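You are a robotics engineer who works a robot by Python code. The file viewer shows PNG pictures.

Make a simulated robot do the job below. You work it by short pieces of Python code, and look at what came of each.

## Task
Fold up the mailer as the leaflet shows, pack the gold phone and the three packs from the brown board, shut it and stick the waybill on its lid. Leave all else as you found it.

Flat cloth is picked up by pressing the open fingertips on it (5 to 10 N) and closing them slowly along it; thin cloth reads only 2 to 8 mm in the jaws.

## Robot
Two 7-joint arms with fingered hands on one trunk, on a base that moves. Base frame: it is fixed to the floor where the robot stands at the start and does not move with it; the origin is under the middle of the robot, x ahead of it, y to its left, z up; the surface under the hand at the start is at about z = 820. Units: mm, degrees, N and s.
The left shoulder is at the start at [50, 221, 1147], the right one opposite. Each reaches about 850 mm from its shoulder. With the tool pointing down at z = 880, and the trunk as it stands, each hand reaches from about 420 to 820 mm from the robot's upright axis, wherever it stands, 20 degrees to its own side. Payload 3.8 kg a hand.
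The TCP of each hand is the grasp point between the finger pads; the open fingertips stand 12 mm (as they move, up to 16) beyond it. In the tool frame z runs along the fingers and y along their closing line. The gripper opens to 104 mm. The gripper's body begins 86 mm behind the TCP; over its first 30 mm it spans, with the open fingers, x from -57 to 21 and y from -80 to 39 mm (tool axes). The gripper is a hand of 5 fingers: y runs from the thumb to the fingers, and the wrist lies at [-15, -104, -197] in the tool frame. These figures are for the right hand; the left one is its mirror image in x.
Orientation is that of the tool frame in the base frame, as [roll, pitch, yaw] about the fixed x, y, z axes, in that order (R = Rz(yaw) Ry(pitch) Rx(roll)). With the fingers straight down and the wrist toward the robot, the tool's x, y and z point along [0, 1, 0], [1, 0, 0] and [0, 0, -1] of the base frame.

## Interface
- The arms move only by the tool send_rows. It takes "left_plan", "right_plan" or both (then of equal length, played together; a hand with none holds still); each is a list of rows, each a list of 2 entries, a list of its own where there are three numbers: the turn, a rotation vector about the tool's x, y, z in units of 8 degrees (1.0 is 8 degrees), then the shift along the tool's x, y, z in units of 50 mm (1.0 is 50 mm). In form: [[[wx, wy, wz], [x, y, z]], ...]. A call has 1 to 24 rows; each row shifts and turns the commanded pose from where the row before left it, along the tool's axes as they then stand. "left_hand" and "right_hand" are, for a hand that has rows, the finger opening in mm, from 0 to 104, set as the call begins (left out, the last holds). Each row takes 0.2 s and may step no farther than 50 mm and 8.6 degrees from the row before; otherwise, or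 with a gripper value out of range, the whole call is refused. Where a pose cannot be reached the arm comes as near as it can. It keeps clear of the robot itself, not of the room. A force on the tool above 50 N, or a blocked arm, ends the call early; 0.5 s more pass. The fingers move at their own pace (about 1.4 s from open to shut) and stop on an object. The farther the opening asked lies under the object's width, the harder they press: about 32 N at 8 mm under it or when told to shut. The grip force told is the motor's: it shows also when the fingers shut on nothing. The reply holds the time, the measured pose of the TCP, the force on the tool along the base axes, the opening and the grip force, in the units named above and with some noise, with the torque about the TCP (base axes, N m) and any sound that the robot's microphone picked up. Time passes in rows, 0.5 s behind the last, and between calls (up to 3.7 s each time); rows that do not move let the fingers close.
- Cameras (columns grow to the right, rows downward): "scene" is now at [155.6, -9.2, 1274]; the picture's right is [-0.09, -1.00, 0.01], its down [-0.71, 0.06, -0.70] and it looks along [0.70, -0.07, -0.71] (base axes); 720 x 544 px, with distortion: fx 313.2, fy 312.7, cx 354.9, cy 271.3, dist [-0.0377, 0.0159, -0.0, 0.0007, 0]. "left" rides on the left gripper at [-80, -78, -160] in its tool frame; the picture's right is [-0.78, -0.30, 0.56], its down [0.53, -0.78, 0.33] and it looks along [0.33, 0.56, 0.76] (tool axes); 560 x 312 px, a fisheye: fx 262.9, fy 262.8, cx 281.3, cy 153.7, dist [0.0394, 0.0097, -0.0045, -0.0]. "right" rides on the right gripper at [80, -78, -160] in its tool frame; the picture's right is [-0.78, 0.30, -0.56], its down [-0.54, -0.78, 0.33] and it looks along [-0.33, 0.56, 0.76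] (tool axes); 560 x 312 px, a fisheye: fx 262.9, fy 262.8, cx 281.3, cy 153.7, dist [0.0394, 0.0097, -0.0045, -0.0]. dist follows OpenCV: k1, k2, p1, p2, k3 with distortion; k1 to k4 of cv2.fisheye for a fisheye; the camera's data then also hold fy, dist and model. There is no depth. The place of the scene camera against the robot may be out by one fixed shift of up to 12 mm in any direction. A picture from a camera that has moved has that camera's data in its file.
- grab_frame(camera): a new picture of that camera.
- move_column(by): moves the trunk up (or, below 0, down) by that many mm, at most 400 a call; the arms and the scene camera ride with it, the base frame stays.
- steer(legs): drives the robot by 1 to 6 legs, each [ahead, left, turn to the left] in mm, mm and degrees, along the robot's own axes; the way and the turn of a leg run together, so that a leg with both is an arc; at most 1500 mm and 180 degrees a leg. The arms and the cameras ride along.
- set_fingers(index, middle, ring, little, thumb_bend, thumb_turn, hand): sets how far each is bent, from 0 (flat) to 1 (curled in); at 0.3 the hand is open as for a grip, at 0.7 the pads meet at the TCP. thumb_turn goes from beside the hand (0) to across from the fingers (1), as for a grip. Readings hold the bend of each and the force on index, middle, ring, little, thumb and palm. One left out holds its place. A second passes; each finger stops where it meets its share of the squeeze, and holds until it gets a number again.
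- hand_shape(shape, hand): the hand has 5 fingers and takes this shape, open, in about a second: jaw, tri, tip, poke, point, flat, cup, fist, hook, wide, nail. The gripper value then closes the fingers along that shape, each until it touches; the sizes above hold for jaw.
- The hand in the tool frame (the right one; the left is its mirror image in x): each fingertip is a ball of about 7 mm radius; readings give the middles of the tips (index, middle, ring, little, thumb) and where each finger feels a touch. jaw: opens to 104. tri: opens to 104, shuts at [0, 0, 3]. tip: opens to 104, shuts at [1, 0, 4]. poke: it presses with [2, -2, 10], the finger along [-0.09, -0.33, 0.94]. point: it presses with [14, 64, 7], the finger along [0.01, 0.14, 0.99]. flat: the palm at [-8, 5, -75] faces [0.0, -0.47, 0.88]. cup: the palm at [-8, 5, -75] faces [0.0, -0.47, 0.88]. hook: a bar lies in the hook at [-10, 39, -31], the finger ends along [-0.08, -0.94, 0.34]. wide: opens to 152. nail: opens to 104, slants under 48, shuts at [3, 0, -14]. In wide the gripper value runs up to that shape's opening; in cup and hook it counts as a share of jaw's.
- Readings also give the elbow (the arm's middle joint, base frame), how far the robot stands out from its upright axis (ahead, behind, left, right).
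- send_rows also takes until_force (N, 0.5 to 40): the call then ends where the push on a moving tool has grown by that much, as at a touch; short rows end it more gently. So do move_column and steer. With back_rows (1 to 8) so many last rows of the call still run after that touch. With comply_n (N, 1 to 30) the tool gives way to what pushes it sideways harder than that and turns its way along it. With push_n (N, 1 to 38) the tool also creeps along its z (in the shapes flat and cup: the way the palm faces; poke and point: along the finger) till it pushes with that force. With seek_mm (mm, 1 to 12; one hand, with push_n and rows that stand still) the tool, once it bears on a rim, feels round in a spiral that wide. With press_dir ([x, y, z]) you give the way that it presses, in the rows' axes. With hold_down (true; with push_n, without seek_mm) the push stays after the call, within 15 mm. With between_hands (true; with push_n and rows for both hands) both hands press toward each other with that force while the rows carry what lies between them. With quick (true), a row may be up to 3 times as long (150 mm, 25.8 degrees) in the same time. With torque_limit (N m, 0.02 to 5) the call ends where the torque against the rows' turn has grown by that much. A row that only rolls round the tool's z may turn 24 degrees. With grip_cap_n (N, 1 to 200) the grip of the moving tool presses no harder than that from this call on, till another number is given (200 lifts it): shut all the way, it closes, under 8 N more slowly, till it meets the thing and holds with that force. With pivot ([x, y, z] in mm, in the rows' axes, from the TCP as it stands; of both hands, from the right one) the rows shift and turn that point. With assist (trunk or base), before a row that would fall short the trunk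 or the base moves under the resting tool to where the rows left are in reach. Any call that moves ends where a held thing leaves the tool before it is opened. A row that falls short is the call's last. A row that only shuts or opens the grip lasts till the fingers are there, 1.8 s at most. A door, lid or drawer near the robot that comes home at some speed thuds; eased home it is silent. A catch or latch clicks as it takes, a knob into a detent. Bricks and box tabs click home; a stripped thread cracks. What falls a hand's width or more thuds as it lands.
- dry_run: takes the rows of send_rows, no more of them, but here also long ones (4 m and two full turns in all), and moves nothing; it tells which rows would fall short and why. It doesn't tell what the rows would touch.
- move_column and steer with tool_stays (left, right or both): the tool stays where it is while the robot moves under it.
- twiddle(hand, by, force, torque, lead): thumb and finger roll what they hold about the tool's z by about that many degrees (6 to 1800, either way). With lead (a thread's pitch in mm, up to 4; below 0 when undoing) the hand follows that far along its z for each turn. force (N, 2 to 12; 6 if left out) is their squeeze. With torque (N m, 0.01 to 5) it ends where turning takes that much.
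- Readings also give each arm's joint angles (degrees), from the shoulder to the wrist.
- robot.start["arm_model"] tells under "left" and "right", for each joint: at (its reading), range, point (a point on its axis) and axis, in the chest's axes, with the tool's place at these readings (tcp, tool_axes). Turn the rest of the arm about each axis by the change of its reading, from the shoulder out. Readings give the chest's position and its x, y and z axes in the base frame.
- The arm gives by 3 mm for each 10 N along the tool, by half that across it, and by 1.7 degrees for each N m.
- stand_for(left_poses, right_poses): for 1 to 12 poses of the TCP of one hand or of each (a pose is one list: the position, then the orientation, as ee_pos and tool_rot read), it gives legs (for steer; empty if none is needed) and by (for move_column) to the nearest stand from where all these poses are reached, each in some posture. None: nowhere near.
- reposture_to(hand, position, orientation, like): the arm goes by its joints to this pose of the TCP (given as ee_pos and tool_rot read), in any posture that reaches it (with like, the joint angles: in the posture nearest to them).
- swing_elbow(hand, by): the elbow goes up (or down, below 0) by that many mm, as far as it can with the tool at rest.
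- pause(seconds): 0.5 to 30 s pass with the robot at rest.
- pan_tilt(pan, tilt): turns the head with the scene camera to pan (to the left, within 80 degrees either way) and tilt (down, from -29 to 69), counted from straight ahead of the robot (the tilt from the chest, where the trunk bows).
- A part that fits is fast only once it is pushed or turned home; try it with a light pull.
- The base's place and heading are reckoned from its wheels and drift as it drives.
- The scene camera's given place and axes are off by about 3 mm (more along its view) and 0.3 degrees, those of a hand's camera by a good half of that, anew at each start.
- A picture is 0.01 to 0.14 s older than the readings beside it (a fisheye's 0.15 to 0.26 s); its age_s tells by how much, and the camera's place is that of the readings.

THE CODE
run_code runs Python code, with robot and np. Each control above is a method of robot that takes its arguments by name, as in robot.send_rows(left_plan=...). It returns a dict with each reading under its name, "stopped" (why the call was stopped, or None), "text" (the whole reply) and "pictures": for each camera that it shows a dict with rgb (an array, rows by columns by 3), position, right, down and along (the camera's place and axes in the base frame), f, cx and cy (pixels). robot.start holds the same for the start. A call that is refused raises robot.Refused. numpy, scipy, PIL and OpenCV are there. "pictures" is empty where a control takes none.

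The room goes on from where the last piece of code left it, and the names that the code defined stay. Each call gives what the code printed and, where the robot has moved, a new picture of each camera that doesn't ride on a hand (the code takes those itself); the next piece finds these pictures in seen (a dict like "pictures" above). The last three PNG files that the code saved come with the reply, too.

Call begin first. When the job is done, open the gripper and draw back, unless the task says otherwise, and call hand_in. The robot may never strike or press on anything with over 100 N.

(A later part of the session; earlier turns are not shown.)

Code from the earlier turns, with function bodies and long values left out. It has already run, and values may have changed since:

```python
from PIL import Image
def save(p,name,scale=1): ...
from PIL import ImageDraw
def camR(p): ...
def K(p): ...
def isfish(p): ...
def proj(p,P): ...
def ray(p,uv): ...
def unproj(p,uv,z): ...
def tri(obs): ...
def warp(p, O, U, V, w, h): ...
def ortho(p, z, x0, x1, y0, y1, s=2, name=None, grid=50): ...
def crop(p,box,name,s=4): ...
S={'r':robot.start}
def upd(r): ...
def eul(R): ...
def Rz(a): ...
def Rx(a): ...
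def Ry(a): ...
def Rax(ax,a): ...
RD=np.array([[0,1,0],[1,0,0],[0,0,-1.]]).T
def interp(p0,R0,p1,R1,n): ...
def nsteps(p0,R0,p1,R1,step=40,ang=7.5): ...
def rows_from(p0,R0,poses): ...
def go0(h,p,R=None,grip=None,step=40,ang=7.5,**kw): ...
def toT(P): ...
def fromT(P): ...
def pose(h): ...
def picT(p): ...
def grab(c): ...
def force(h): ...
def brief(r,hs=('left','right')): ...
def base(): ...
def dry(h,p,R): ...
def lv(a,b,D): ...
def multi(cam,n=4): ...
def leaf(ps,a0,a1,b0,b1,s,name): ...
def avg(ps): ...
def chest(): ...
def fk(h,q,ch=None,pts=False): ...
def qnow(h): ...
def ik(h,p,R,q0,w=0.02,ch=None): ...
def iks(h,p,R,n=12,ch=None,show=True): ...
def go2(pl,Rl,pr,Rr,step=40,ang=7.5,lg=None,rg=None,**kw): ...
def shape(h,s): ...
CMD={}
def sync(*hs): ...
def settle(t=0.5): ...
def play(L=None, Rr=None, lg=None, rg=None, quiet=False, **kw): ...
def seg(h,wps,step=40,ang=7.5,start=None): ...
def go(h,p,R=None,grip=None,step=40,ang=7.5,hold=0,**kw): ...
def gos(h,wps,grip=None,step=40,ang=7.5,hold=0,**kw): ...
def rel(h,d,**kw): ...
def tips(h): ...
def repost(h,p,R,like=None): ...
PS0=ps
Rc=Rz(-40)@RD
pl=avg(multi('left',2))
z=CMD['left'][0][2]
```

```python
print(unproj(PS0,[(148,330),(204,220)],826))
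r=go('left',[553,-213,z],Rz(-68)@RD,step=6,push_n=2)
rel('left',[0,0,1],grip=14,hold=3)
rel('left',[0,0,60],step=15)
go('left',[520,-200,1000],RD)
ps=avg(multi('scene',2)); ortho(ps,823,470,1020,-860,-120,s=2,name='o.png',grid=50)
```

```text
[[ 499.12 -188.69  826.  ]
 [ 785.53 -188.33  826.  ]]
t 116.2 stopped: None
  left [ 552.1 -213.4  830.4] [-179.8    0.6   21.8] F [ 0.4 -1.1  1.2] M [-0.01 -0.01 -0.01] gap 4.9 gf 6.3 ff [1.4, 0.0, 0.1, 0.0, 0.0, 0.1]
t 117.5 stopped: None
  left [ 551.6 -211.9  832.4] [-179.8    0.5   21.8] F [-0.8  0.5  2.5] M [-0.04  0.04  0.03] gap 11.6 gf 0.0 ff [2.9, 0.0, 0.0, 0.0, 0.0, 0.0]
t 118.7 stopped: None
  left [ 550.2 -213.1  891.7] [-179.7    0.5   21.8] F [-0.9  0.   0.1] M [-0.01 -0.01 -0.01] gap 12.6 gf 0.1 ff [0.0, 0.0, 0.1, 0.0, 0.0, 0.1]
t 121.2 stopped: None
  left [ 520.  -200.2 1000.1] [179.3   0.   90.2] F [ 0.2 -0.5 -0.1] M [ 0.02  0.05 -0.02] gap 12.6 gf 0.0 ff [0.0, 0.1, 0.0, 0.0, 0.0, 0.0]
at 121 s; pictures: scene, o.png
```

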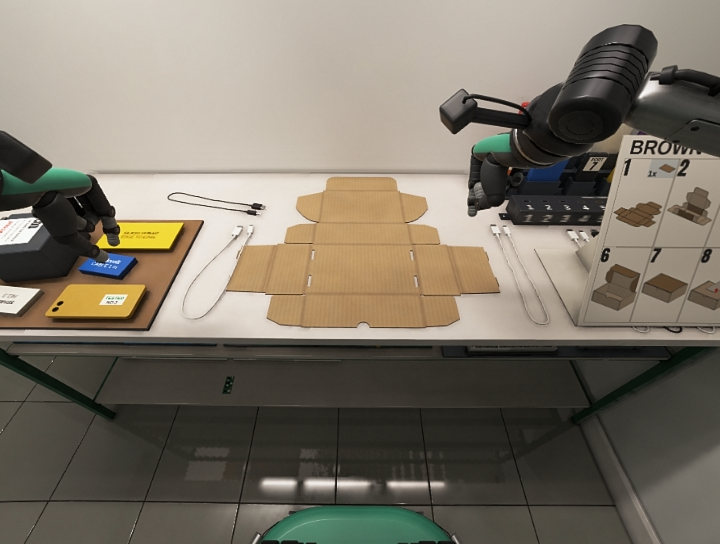

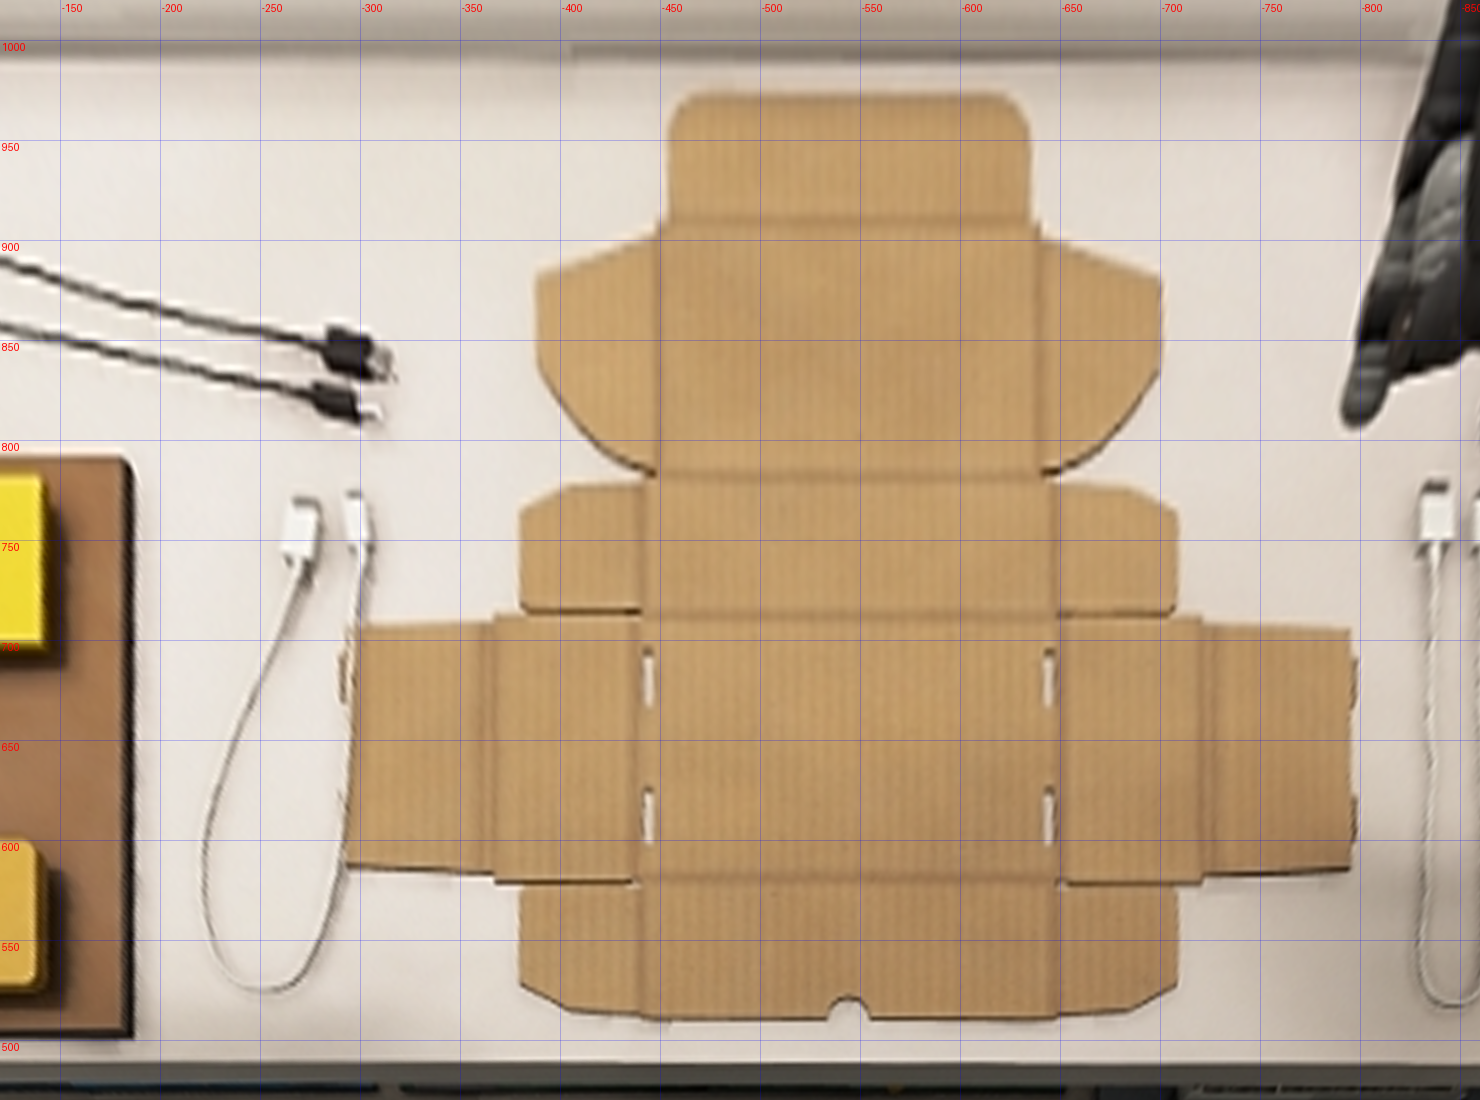

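```python
shape('left','poke')
RL=Rz(-25)@RD; RR=Rz(25)@RD
def both(pl,Rl,pr,Rr,step=40,ang=7.5,hold=0,**kw):
    l0,L0=CMD['left']; r0,R0=CMD['right']; pl=np.array(pl,float); pr=np.array(pr,float)
    Rl=L0 if Rl is None else Rl; Rr=R0 if Rr is None else Rr
    n=max(nsteps(l0,L0,pl,Rl,step,ang),nsteps(r0,R0,pr,Rr,step,ang))
    a=interp(l0,L0,pl,Rl,n); b=interp(r0,R0,pr,Rr,n)
    return play(a+[a[-1]]*hold,b+[b[-1]]*hold,**kw)
def brel(dl,dr=None,**kw):
    dr=dl if dr is None else dr
    return both(CMD['left'][0]+np.array(dl,float),None,CMD['right'][0]+np.array(dr,float),None,**kw)
both([670,-405,880],RL,[670,-675,880],RR)
both([670,-405,837],RL,[670,-675,837],RR,step=15,hold=1)
brel([0,0,0],push_n=5,hold=6)
print(tips('left')[0],tips('right')[0], qnow('left'),qnow('right'), toT(S['r']['right_elbow']))
```

```text
left poke [0.69, 0.92, 0.92, 0.93, 1.0, 0.96] [[-3.0, 5.0, 3.4], [9.0, -3.7, -45.1], [25.5, -8.1, -50.4], [38.9, -9.6, -56.6], [-10.1, 0.4, -39.1]] None
t 125.1 stopped: None
  left [ 667.1 -406.5  881.3] [179.8  -0.3  65.3] F [-0.3 -0.1  0. ] M [0.   0.   0.01] gap 0.0 gf 0.1 ff [0.1, 0.1, 0.0, 0.0, 0.0, 0.0]
  right [ 668.8 -676.7  879. ] [180.   -0.2 115. ] F [ 1.3  0.2 -0.2] M [-0.02  0.03  0.02] gap 0.0 gf 0.1 ff [0.1, 0.0, 0.0, 0.1, 0.1, 0.0]
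t 126.2 stopped: None
  left [ 670.6 -405.7  835.9] [179.9  -0.3  65.2] F [0.  0.2 0. ] M [-0.01 -0.    0.02] gap 0.0 gf 0.2 ff [0.0, 0.1, 0.0, 0.0, 0.1, 0.0]
  right [ 669.7 -676.   835.2] [179.9  -0.2 115. ] F [-0.2 -0.1  0.5] M [ 0.03 -0.01  0.03] gap 0.0 gf 0.1 ff [0.0, 0.0, 0.0, 0.0, 0.1, 0.0]
t 128.1 stopped: None
  left [ 668.9 -402.9  833.6] [179.5  -0.4  65.3] F [ 2.1 -0.2  4.6] M [ 0.01 -0.05 -0.02] gap 0.0 gf 0.1 ff [4.8, 0.0, 0.1, 0.0, 0.0, 0.1]
  right [ 668.2 -678.2  835.3] [179.8  -0.3 114.7] F [ 1.1 -0.1  5. ] M [0.05 0.01 0.  ] gap 0.0 gf 0.0 ff [5.1, 0.0, 0.1, 0.1, 0.1, 0.0]
[ 668.73 -404.75  830.29] [ 668.04 -676.62  832.81] [ 52.7  37.  -48.7  94.1  44.8 -64.6  17.1] [ 81.5  48.4 -87.6  94.5  60.3 -47.1  30.5] [ 337.67 -951.19 1088.8 ]
at 128 s; pictures: scene
```

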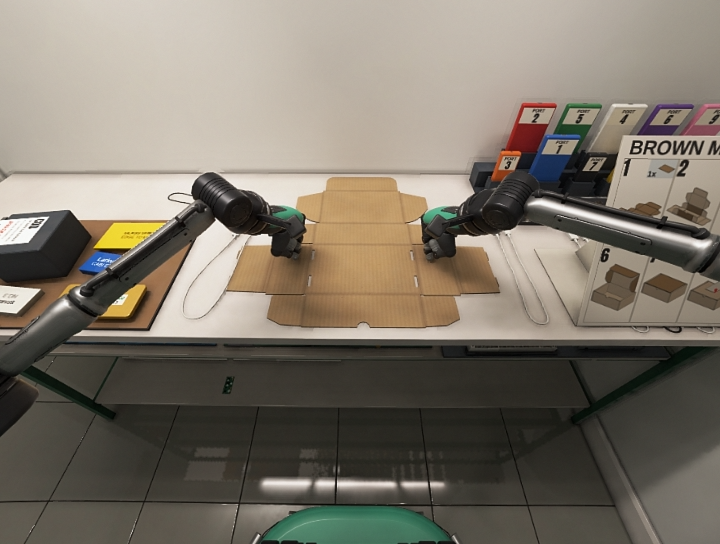

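```python
brel([0,-14,0],push_n=5,step=4)
brel([-55,0,0],push_n=5,step=6)
brel([0,0,40],step=15)
both([600,-250,980],RL,[600,-760,980],RR)
ps=avg(multi('scene',2)); ortho(ps,823,420,1020,-880,-160,s=2,name='o.png',grid=50)
```

```text
t 129.4 stopped: None
  left [ 668.7 -416.8  831.7] [179.7  -0.3  65.2] F [-1.9  2.4  6.2] M [-0.03  0.06 -0.03] gap 0.0 gf 0.0 ff [5.3, 0.0, 0.1, 0.1, 0.0, 0.0]
  right [ 668.4 -689.7  832.5] [179.8  -0.3 114.9] F [-0.7  0.5  2.9] M [ 0.03 -0.01 -0.02] gap 0.0 gf 0.1 ff [3.9, 0.0, 0.0, 0.1, 0.0, 0.1]
t 131.9 stopped: None
  left [ 615.8 -416.5  835. ] [179.7  -0.3  65.2] F [1.1 0.2 2.1] M [-0.02 -0.02  0.  ] gap 0.0 gf 0.1 ff [3.0, 0.0, 0.1, 0.1, 0.0, 0.0]
  right [ 613.7 -691.5  832.4] [180.   -0.1 114.8] F [0.2 0.8 0.6] M [-0.   -0.02 -0.01] gap 0.0 gf 0.1 ff [1.1, 0.1, 0.0, 0.0, 0.0, 0.0]
t 133.0 stopped: None
  left [ 614.7 -415.4  872.1] [179.8  -0.3  65.2] F [ 0.2 -0.3 -0.4] M [0.03 0.02 0.  ] gap 0.0 gf 0.1 ff [0.1, 0.0, 0.0, 0.0, 0.0, 0.1]
  right [ 614.3 -691.   872.8] [180.   -0.1 114.8] F [ 0.3 -0.1  0.2] M [0.   0.02 0.  ] gap 0.0 gf 0.1 ff [0.0, 0.0, 0.1, 0.0, 0.0, 0.1]
t 134.5 stopped: None
  left [ 600.8 -252.8  977.5] [179.9  -0.   65.2] F [0.1 0.3 0.1] M [-0.03 -0.04  0.  ] gap 0.0 gf 0.1 ff [0.0, 0.1, 0.0, 0.1, 0.0, 0.0]
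  right [ 597.5 -757.8  983.7] [180.    0.3 115.2] F [-0.1  0.4  0. ] M [-0.03  0.01  0.03] gap 0.0 gf 0.1 ff [0.0, 0.1, 0.0, 0.0, 0.0, 0.0]
at 135 s; pictures: scene, o.png
```

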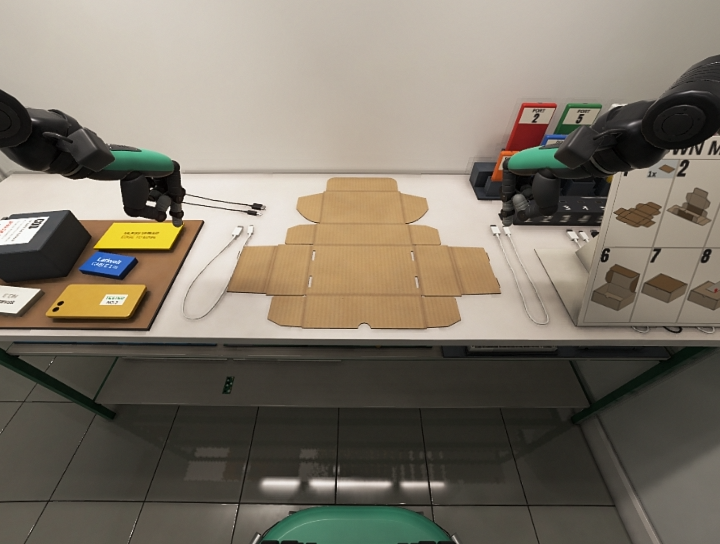

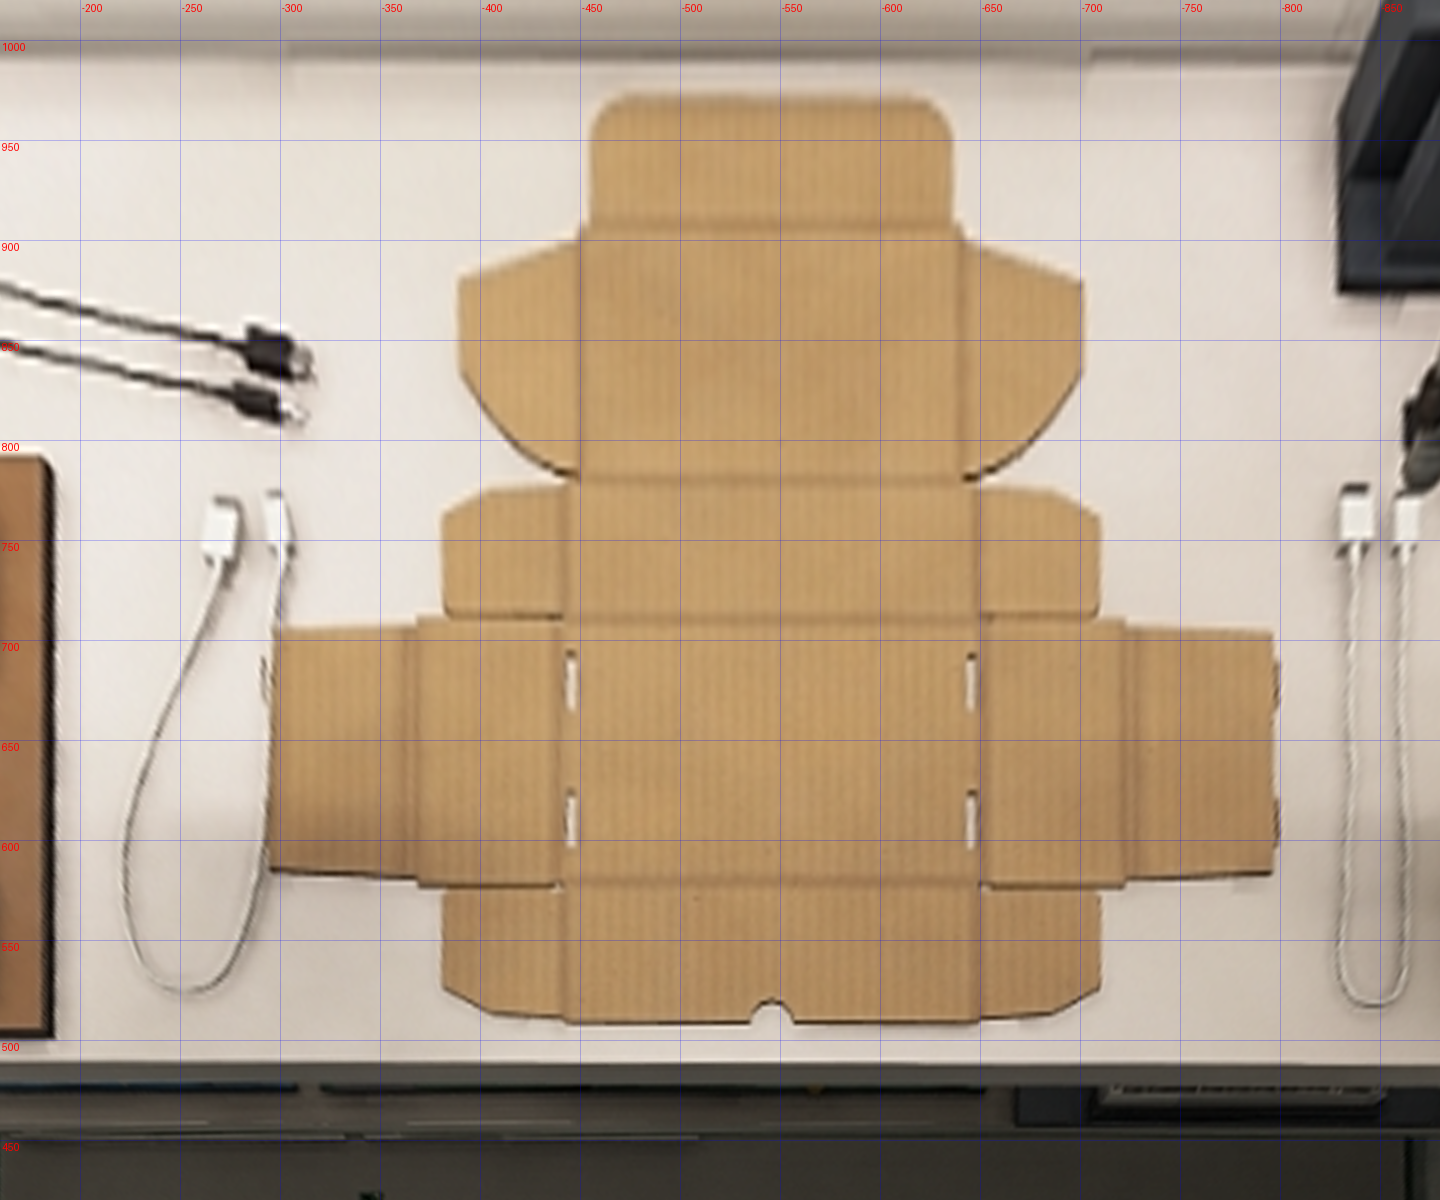

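```python
for i in range(5):
    settle(0.5); print(pose('left')[0],pose('right')[0], S['r']['chest position'])
print(CMD['left'][0],CMD['right'][0])
both([722,-335,880],RL,[722,-755,880],RR)
both([722,-335,836],RL,[722,-755,836],RR,step=15,hold=1)
brel([0,0,0],push_n=2,hold=6)
print(tips('left')[0],tips('right')[0])
```

```text
[ 601.11 -252.98  977.3 ] [ 597.81 -757.86  983.6 ] [-88.8, -532.9, 1154.4]
[ 601.8  -252.21  976.3 ] [ 597.9  -757.83  983.4 ] [-88.7, -532.9, 1154.4]
[ 601.89 -252.18  976.5 ] [ 597.9  -757.83  983.4 ] [-88.7, -533.0, 1154.4]
[ 601.83 -252.31  976.4 ] [ 597.9  -757.83  983.4 ] [-88.7, -533.0, 1154.4]
[ 601.89 -252.18  976.4 ] [ 597.9  -757.83  983.4 ] [-88.7, -533.0, 1154.4]
[ 600. -250.  980.] [ 600. -760.  980.]
t 138.6 stopped: None
  left [ 721.9 -337.6  877.9] [180.   -0.1  65.2] F [-0.8 -0.6  0.9] M [ 0.02 -0.   -0.02] gap 0.0 gf 0.1 ff [0.0, 0.0, 0.0, 0.0, 0.0, 0.0]
  right [ 720.6 -755.5  883.7] [-179.9    0.3  115.2] F [-1.3  0.6  0.5] M [-0.02 -0.02  0.01] gap 0.0 gf 0.1 ff [0.1, 0.1, 0.0, 0.0, 0.0, 0.0]
t 139.9 stopped: None
  left [ 721.8 -336.3  833.8] [180.   -0.1  65.3] F [ 0.2 -0.3 -0.3] M [-0.01 -0.01 -0.01] gap 0.0 gf 0.2 ff [0.0, 0.0, 0.0, 0.0, 0.1, 0.0]
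  right [ 724.3 -755.5  837.8] [180.    0.3 115.2] F [ 0.5  0.8 -0.2] M [-0.01 -0.03 -0.01] gap 0.0 gf 0.2 ff [0.0, 0.1, 0.0, 0.0, 0.0, 0.1]
t 141.8 stopped: None
  left [ 722.3 -336.1  830.9] [179.9  -0.1  65.3] F [ 1.  -0.2  2.6] M [ 0.02 -0.03  0.02] gap 0.0 gf 0.1 ff [2.5, 0.1, 0.0, 0.1, 0.0, 0.0]
  right [ 720.8 -755.7  832.3] [180.    0.3 115.2] F [-0.1  0.1 -0.9] M [0.02 0.02 0.02] gap 0.0 gf 0.0 ff [0.0, 0.1, 0.1, 0.0, 0.0, 0.1]
[ 721.51 -338.68  827.3 ] [ 720.73 -753.21  829.59]
at 142 s; pictures: scene
```

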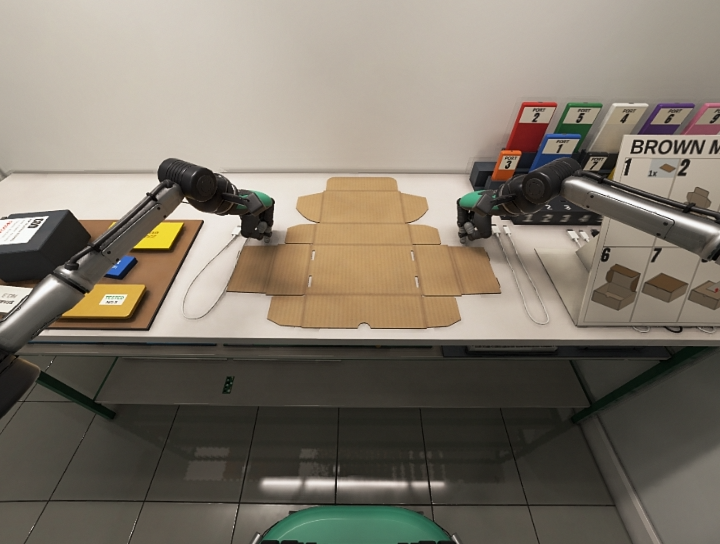

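```python
brel([0,0,0],push_n=4,hold=5)
brel([-35,0,0],push_n=4,step=3)
print(tips('left')[0],tips('right')[0])
save(grab('left'),'l.png',2);save(grab('right'),'r.png',2)
```

```text
t 143.5 stopped: None
  left [ 720.8 -336.   831.6] [179.8   0.   65.2] F [ 0.2 -1.   4. ] M [-0.02  0.03 -0.01] gap 0.0 gf 0.2 ff [4.5, 0.0, 0.1, 0.0, 0.1, 0.0]
  right [ 721.9 -757.4  831.8] [179.7   0.2 115.3] F [ 0.4 -0.9  5.6] M [ 0.03 -0.01 -0.02] gap 0.0 gf 0.0 ff [5.4, 0.0, 0.0, 0.0, 0.1, 0.1]
t 146.4 stopped: None
  left [ 687.9 -334.9  830. ] [179.9  -0.1  65.3] F [-0.3 -0.1  3.1] M [-0.02  0.03 -0.01] gap 0.0 gf 0.2 ff [3.4, 0.0, 0.0, 0.0, 0.0, 0.0]
  right [ 685.2 -757.2  830. ] [180.    0.3 115.2] F [0.6 0.4 0.5] M [-0.01  0.01  0.04] gap 0.0 gf 0.0 ff [0.9, 0.0, 0.1, 0.0, 0.1, 0.0]
[ 685.48 -337.29  827.89] [ 682.48 -755.04  828.08]
at 146 s; pictures: scene, l.png, r.png
```

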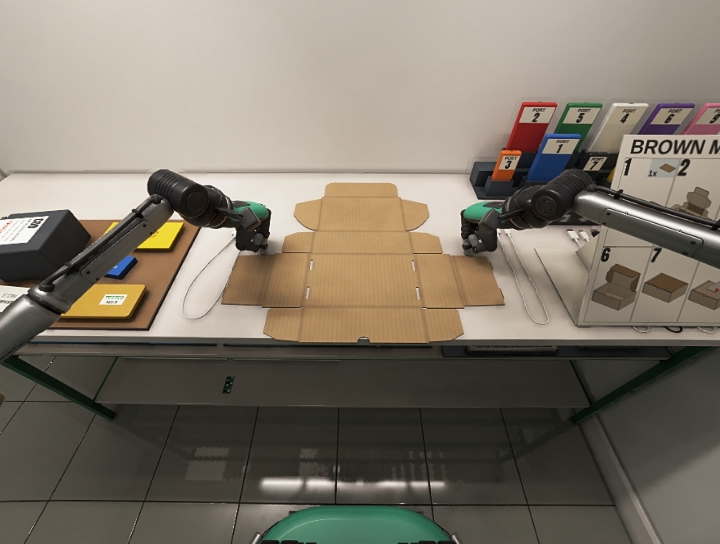

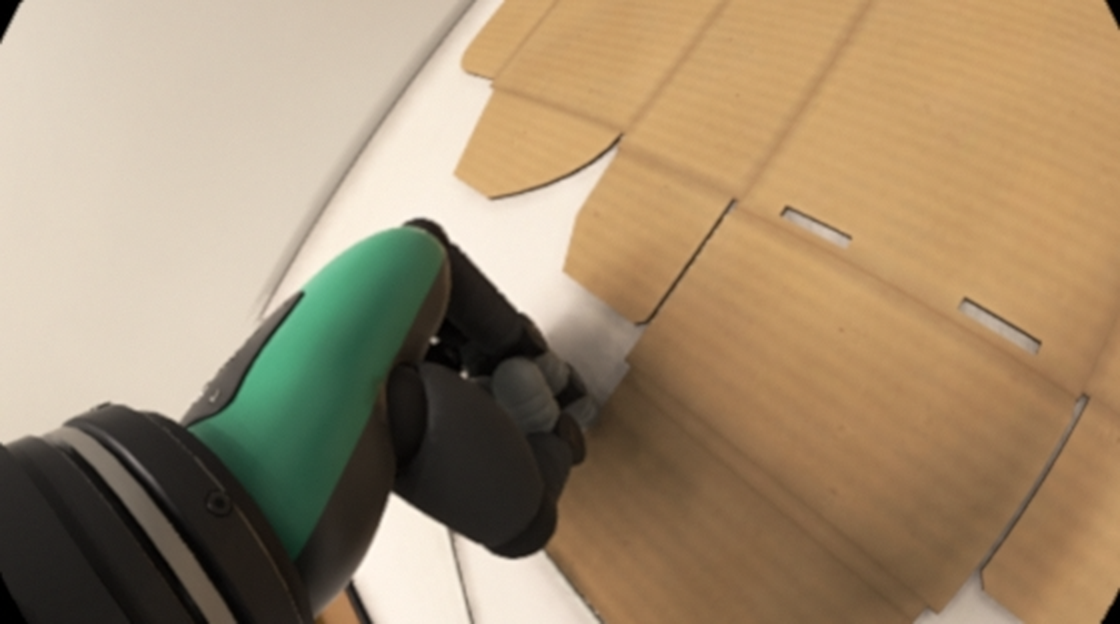

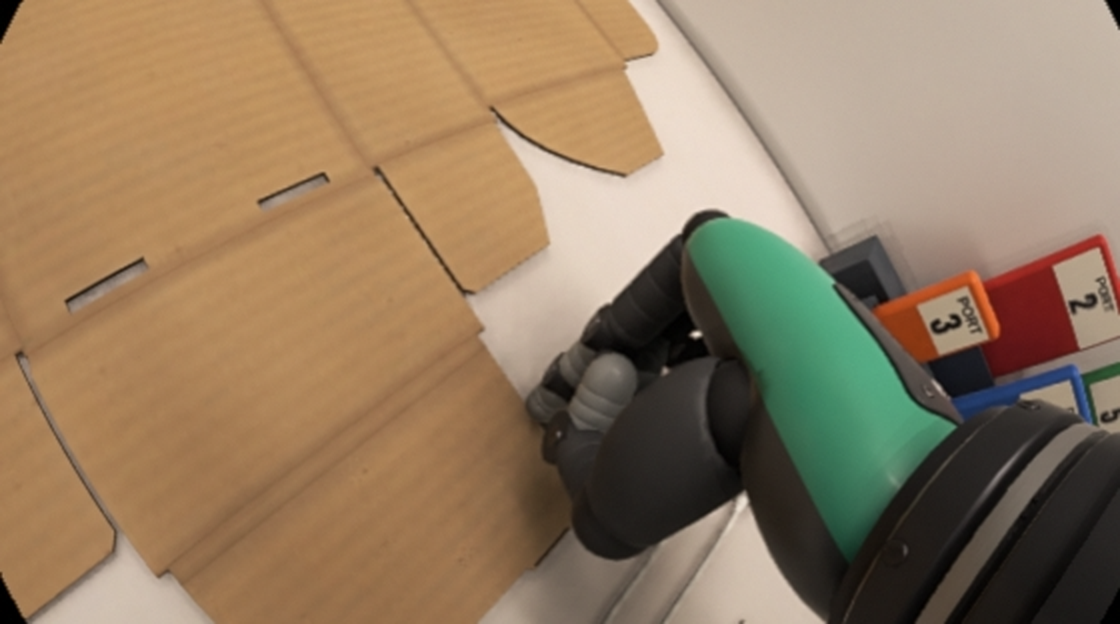

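```python
brel([-30,0,0],push_n=4,step=3)
brel([3,0,40],step=15)
both([640,-330,920],RD,[640,-750,920],RD)
pl=avg(multi('left',2)); pr=avg(multi('right',2))
a=ortho(pl,822.5,420,960,-540,-220,s=2.2); b=ortho(pr,822.5,420,960,-860,-540,s=2.2)
def hcat(ims,name):
    W=sum(i.width for i in ims);H=max(i.height for i in ims); o=Image.new('RGB',(W,H)); x=0
    for i in ims: o.paste(i,(x,0)); x+=i.width
    o.save(name)
hcat([a,b],'o.png')
```

```text
t 148.9 stopped: None
  left [ 657.  -336.2  830.7] [179.9  -0.1  65.2] F [ 0.8 -1.2  1.4] M [-0.01 -0.03 -0.02] gap 0.0 gf 0.1 ff [2.2, 0.1, 0.1, 0.1, 0.0, 0.0]
  right [ 657.4 -757.7  830.8] [180.    0.3 115.2] F [0.5 0.2 2.4] M [ 0.    0.02 -0.01] gap 0.0 gf 0.1 ff [1.8, 0.1, 0.0, 0.0, 0.1, 0.0]
t 150.3 stopped: None
  left [ 660.4 -334.8  871.7] [180.   -0.1  65.2] F [0.2 0.3 0.1] M [-0.02  0.   -0.02] gap 0.0 gf 0.1 ff [0.1, 0.0, 0.0, 0.1, 0.1, 0.0]
  right [ 659.  -756.3  870.7] [180.    0.3 115.2] F [-0.1 -0.3 -0.2] M [ 0.   -0.01 -0.02] gap 0.0 gf 0.0 ff [0.0, 0.0, 0.1, 0.0, 0.0, 0.0]
t 152.1 stopped: None
  left [ 640.6 -331.8  918.9] [-179.9    0.1   89.7] F [-0.2 -0.1 -0.1] M [ 0.01 -0.01  0.  ] gap 0.0 gf 0.0 ff [0.0, 0.1, 0.0, 0.0, 0.0, 0.1]
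  right [ 640.  -749.6  918.7] [-179.9   -0.3   89.9] F [0.1 0.  0.5] M [-0.02 -0.01  0.01] gap 0.0 gf 0.0 ff [0.0, 0.0, 0.1, 0.0, 0.0, 0.0]
at 152 s; pictures: scene, o.png
```

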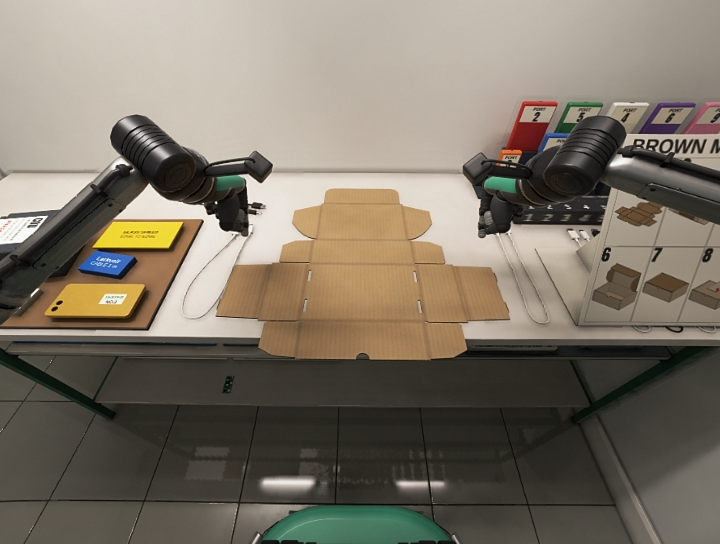

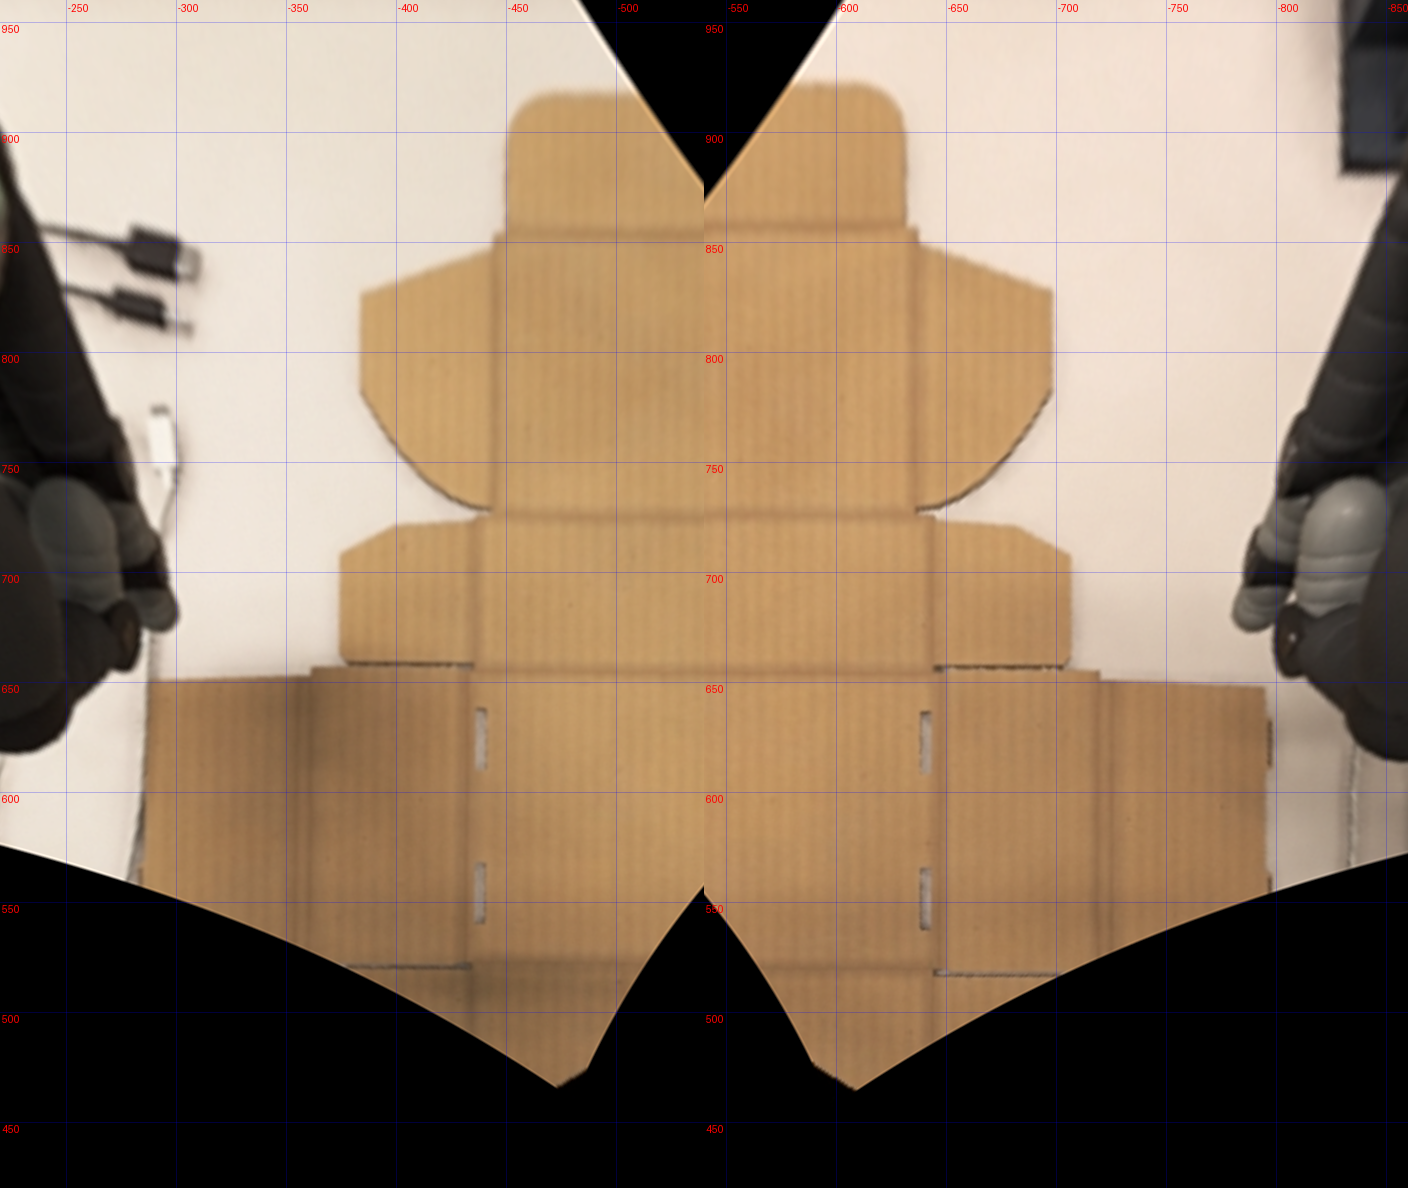

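```python
both([560,-330,1000],RD,[560,-750,1000],RD)
def fing(h,**k):
    r=upd(robot.set_fingers(hand=h,**k)); return r
for b in (0,0.1,0.2,0.3,0.4,0.5,0.6,0.7,0.85,1.0):
    r=fing('right',index=b,middle=b,ring=b,little=b,thumb_bend=0.0,thumb_turn=0.0 if b>0.5 else 1-b*2)
    print(b,r['right_bend'],r['right_fingertips'])
r=fing('right',index=0,middle=0,ring=0,little=0)
for tb,tt in ((0,1),(0.3,1),(0.5,1),(0.7,1),(1,1),(1,0.5),(1,0),(0.5,0),(0.5,0.5)):
    r=fing('right',thumb_bend=tb,thumb_turn=tt); print(tb,tt,r['right_bend'],r['right_fingertips'][4])
```

```text
t 153.8 stopped: None
  left [ 559.5 -329.5  998.9] [-179.9    0.1   89.7] F [ 0.4 -0.2  0.1] M [ 0.01  0.03 -0.02] gap 0.0 gf 0.1 ff [0.0, 0.0, 0.0, 0.1, 0.1, 0.0]
  right [ 561.1 -750.5  998.2] [-179.9   -0.4   89.9] F [ 0.1 -0.1 -0.2] M [ 0.03  0.   -0.01] gap 0.0 gf 0.0 ff [0.0, 0.0, 0.0, 0.1, 0.0, 0.0]
0 [0.5, 0.72, 0.75, 0.78, 0.4, 0.97] [[5.8, 24.9, 8.7], [-10.1, 17.6, -16.0], [-26.7, 10.5, -22.3], [-41.0, 5.8, -35.1], [5.9, -42.4, -1.1]]
0.1 [0.34, 0.28, 0.36, 0.49, 0.0, 0.77] [[7.6, 52.7, 4.5], [-11.3, 63.9, -2.5], [-29.4, 53.6, -8.2], [-46.0, 39.5, -22.1], [32.3, -78.6, -11.6]]
0.2 [0.2, 0.2, 0.21, 0.39, 0.0, 0.6] [[7.8, 72.8, -4.8], [-10.6, 75.5, 0.4], [-28.7, 71.9, -4.2], [-44.3, 50.8, -18.3], [59.4, -75.8, -22.6]]
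0.3 [0.31, 0.3, 0.3, 0.35, 0.0, 0.4] [[5.9, 59.4, 2.5], [-11.0, 58.8, 4.1], [-26.6, 59.9, -0.7], [-43.9, 53.0, -17.8], [81.9, -68.9, -41.0]]
0.4 [0.4, 0.4, 0.4, 0.42, 0.02, 0.19] [[7.0, 46.6, 3.9], [-10.5, 46.4, 4.1], [-27.2, 46.4, 0.0], [-42.7, 46.0, -14.0], [99.6, -58.3, -63.6]]
0.5 [0.5, 0.49, 0.5, 0.49, 0.0, 0.04] [[6.4, 32.8, 4.0], [-11.8, 34.5, 3.8], [-26.9, 34.0, 0.2], [-45.0, 35.6, -12.9], [106.6, -47.4, -90.3]]
0.6 [0.6, 0.6, 0.6, 0.6, 0.0, 0.04] [[5.7, 20.1, 4.8], [-10.6, 19.8, 4.2], [-26.8, 20.9, 0.4], [-45.1, 21.8, -12.3], [106.6, -47.4, -90.3]]
0.7 [0.7, 0.7, 0.7, 0.69, 0.0, 0.04] [[6.1, 7.5, 4.2], [-11.0, 6.5, 4.0], [-26.2, 7.2, -0.7], [-41.1, 11.0, -12.0], [106.6, -47.4, -90.3]]
0.85 [0.78, 0.82, 0.81, 0.8, 0.0, 0.04] [[5.0, -10.5, -8.7], [-10.0, -13.3, -18.6], [-25.3, -14.8, -21.5], [-39.5, -11.8, -26.7], [106.6, -47.4, -90.3]]
1.0 [0.87, 0.95, 0.94, 0.91, 0.0, 0.04] [[4.2, -17.7, -31.0], [-9.3, -14.4, -49.5], [-23.8, -19.5, -52.1], [-34.0, -19.8, -49.4], [106.6, -47.4, -90.3]]
0 1 [0.04, 0.17, 0.19, 0.1, 0.0, 0.55] [63.5, -74.7, -26.2]
0.3 1 [0.0, 0.01, 0.0, 0.0, 0.31, 1.0] [-0.1, -59.5, 1.4]
0.5 1 [0.0, 0.0, 0.0, 0.0, 0.32, 1.0] [-1.7, -46.3, 3.8]
0.7 1 [0.0, 0.0, 0.0, 0.0, 0.32, 1.0] [-0.9, -13.2, 5.1]
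1 1 [0.0, 0.0, 0.0, 0.0, 0.81, 0.81] [6.6, 20.4, -7.8]
1 0.5 [0.0, 0.0, 0.0, 0.0, 1.0, 0.14] [32.6, 38.0, -40.4]
1 0 [0.0, 0.0, 0.0, 0.0, 0.97, 0.01] [39.8, 43.6, -53.0]
0.5 0 [0.0, 0.0, 0.0, 0.0, 0.55, 0.04] [98.4, -1.5, -68.2]
0.5 0.5 [0.0, 0.0, 0.0, 0.0, 0.51, 0.36] [71.7, -29.5, -21.0]
at 177 s; pictures: scene
```

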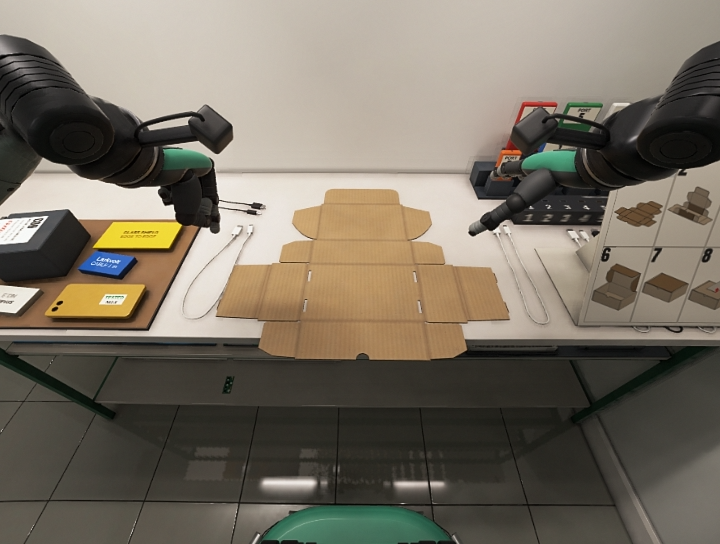

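```python
Rs=Ry(40)@Rz(90)@RD
go('left',[520,-150,1000],RD)
print(dry('right',[480,-540,1060],Rs))
go('right',[480,-540,1060],Rs,hold=2)
def sideview(name=None,x=0):
    p=grab('scene'); P,R=pose('right'); s=2.0
    O=P+R@np.array([x,140,-220.])
    im=Image.fromarray(warp(p,O,-R[:,1]/s,R[:,2]/s,int(300*s),int(260*s))); d=ImageDraw.Draw(im,'RGBA')
    for y in range(-160,141,20):
        i=(140-y)*s; d.line([(i,0),(i,im.height)],fill=(0,0,255,50)); d.text((i+1,1),str(y),fill=(255,0,0,255))
    for z in range(-220,41,20):
        j=(z+220)*s; d.line([(0,j),(im.width,j)],fill=(0,0,255,50)); d.text((1,j+1),str(z),fill=(255,0,0,255))
    return im
ims=[]
fing('right',index=0,middle=0,ring=0,little=0,thumb_bend=0.3,thumb_turn=1); settle(1); print(S['r']['right_fingertips']); ims.append(sideview())
shape('right','point'); settle(1); print(S['r']['right_fingertips']); ims.append(sideview())
hcat(ims,'a.png'); ims=[]
shape('right','nail'); rel('right',[0,0,0],grip=44,hold=5,quiet=True); print(S['r']['right_fingertips']); ims.append(sideview())
shape('right','poke'); settle(1); print(S['r']['right_fingertips']); ims.append(sideview())
hcat(ims,'b.png'); ims=[]
shape('right','jaw'); rel('right',[0,0,0],grip=30,hold=7,quiet=True); print(S['r']['right_fingertips']); ims.append(sideview())
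shape('right','hook'); settle(1); print(S['r']['right_fingertips']); ims.append(sideview())
hcat(ims,'c.png')
```

```text
t 179.6 stopped: None
  left [ 518.9 -149.7 1000.6] [-179.6    0.1   89.9] F [0.1 0.7 0. ] M [0.   0.02 0.  ] gap 0.0 gf 0.1 ff [0.1, 0.1, 0.0, 0.1, 0.0, 0.0]
every row is in reach
right fingertips at the last pose, as now bent (base frame): [[316.0, -576.0, 1089.0], [332.0, -571.0, 1070.0], [348.0, -585.0, 1060.0], [365.0, -614.0, 1056.0], [231.0, -682.0, 1114.0]]
t 182.8 stopped: None
  right [ 480.6 -540.8 1059.7] [ 179.4  -40.2 -179.5] F [0.2 0.4 0. ] M [-0.02 -0.03  0.02] gap 124.1 gf 0.1 ff [0.0, 0.0, 0.1, 0.0, 0.1, 0.0]
[[12.0, 95.8, -24.6], [-10.1, 106.6, -18.5], [-32.3, 97.5, -24.5], [-54.6, 75.8, -37.6], [0.6, -59.2, 1.2]]
right point [0.28, 0.98, 0.97, 0.95, 0.96, 0.61] [[13.7, 63.5, -0.3], [-8.8, -7.3, -53.4], [-25.0, -9.8, -57.0], [-38.6, -11.0, -60.8], [18.7, 33.3, -26.4]] None
[[13.8, 63.7, -0.3], [-9.5, -7.2, -57.8], [-25.1, -10.2, -62.9], [-36.6, -9.9, -67.2], [17.9, 31.6, -27.6]]
right nail [0.3, 0.93, 0.96, 0.97, 0.32, 0.96] [[0.3, 58.8, 2.1], [-9.1, -3.6, -46.9], [-25.4, -8.5, -56.7], [-35.8, -8.5, -62.9], [1.4, -55.3, 2.6]] None
[[1.3, 28.6, -14.6], [-9.0, -3.8, -47.0], [-25.4, -6.9, -54.6], [-35.7, -8.2, -61.5], [1.2, -30.5, -15.3]]
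right poke [0.69, 0.91, 0.93, 0.93, 1.0, 0.94] [[1.9, 4.2, 3.9], [-9.2, -3.5, -43.9], [-25.4, -7.6, -51.8], [-38.2, -8.8, -57.9], [10.9, -1.2, -36.8]] None
[[1.9, 1.5, 2.6], [-9.2, -4.8, -47.5], [-24.7, -6.5, -55.2], [-37.4, -7.9, -62.5], [6.1, -2.5, -40.9]]
right jaw [0.32, 0.33, 0.35, 0.38, 0.34, 0.98] [[5.9, 56.0, 4.0], [-11.3, 55.9, 4.9], [-28.0, 52.3, 2.1], [-43.1, 50.5, -15.5], [0.7, -57.2, 2.4]] None
[[5.6, 21.8, 3.7], [-11.4, 22.0, 3.7], [-26.4, 22.4, 0.7], [-42.8, 24.6, -12.5], [0.4, -23.3, 3.3]]
right hook [0.59, 0.51, 0.55, 0.62, 0.34, 0.13] [[7.9, 32.5, -15.5], [-9.8, 37.6, -10.2], [-28.5, 34.2, -13.8], [-48.0, 25.0, -28.4], [50.3, 48.8, -41.7]] None
[[7.9, 32.5, -15.5], [-10.0, 37.2, -9.7], [-27.7, 31.4, -16.1], [-47.6, 20.5, -29.6], [48.8, 48.6, -42.6]]
at 201 s; pictures: scene, a.png, b.png, c.png
```

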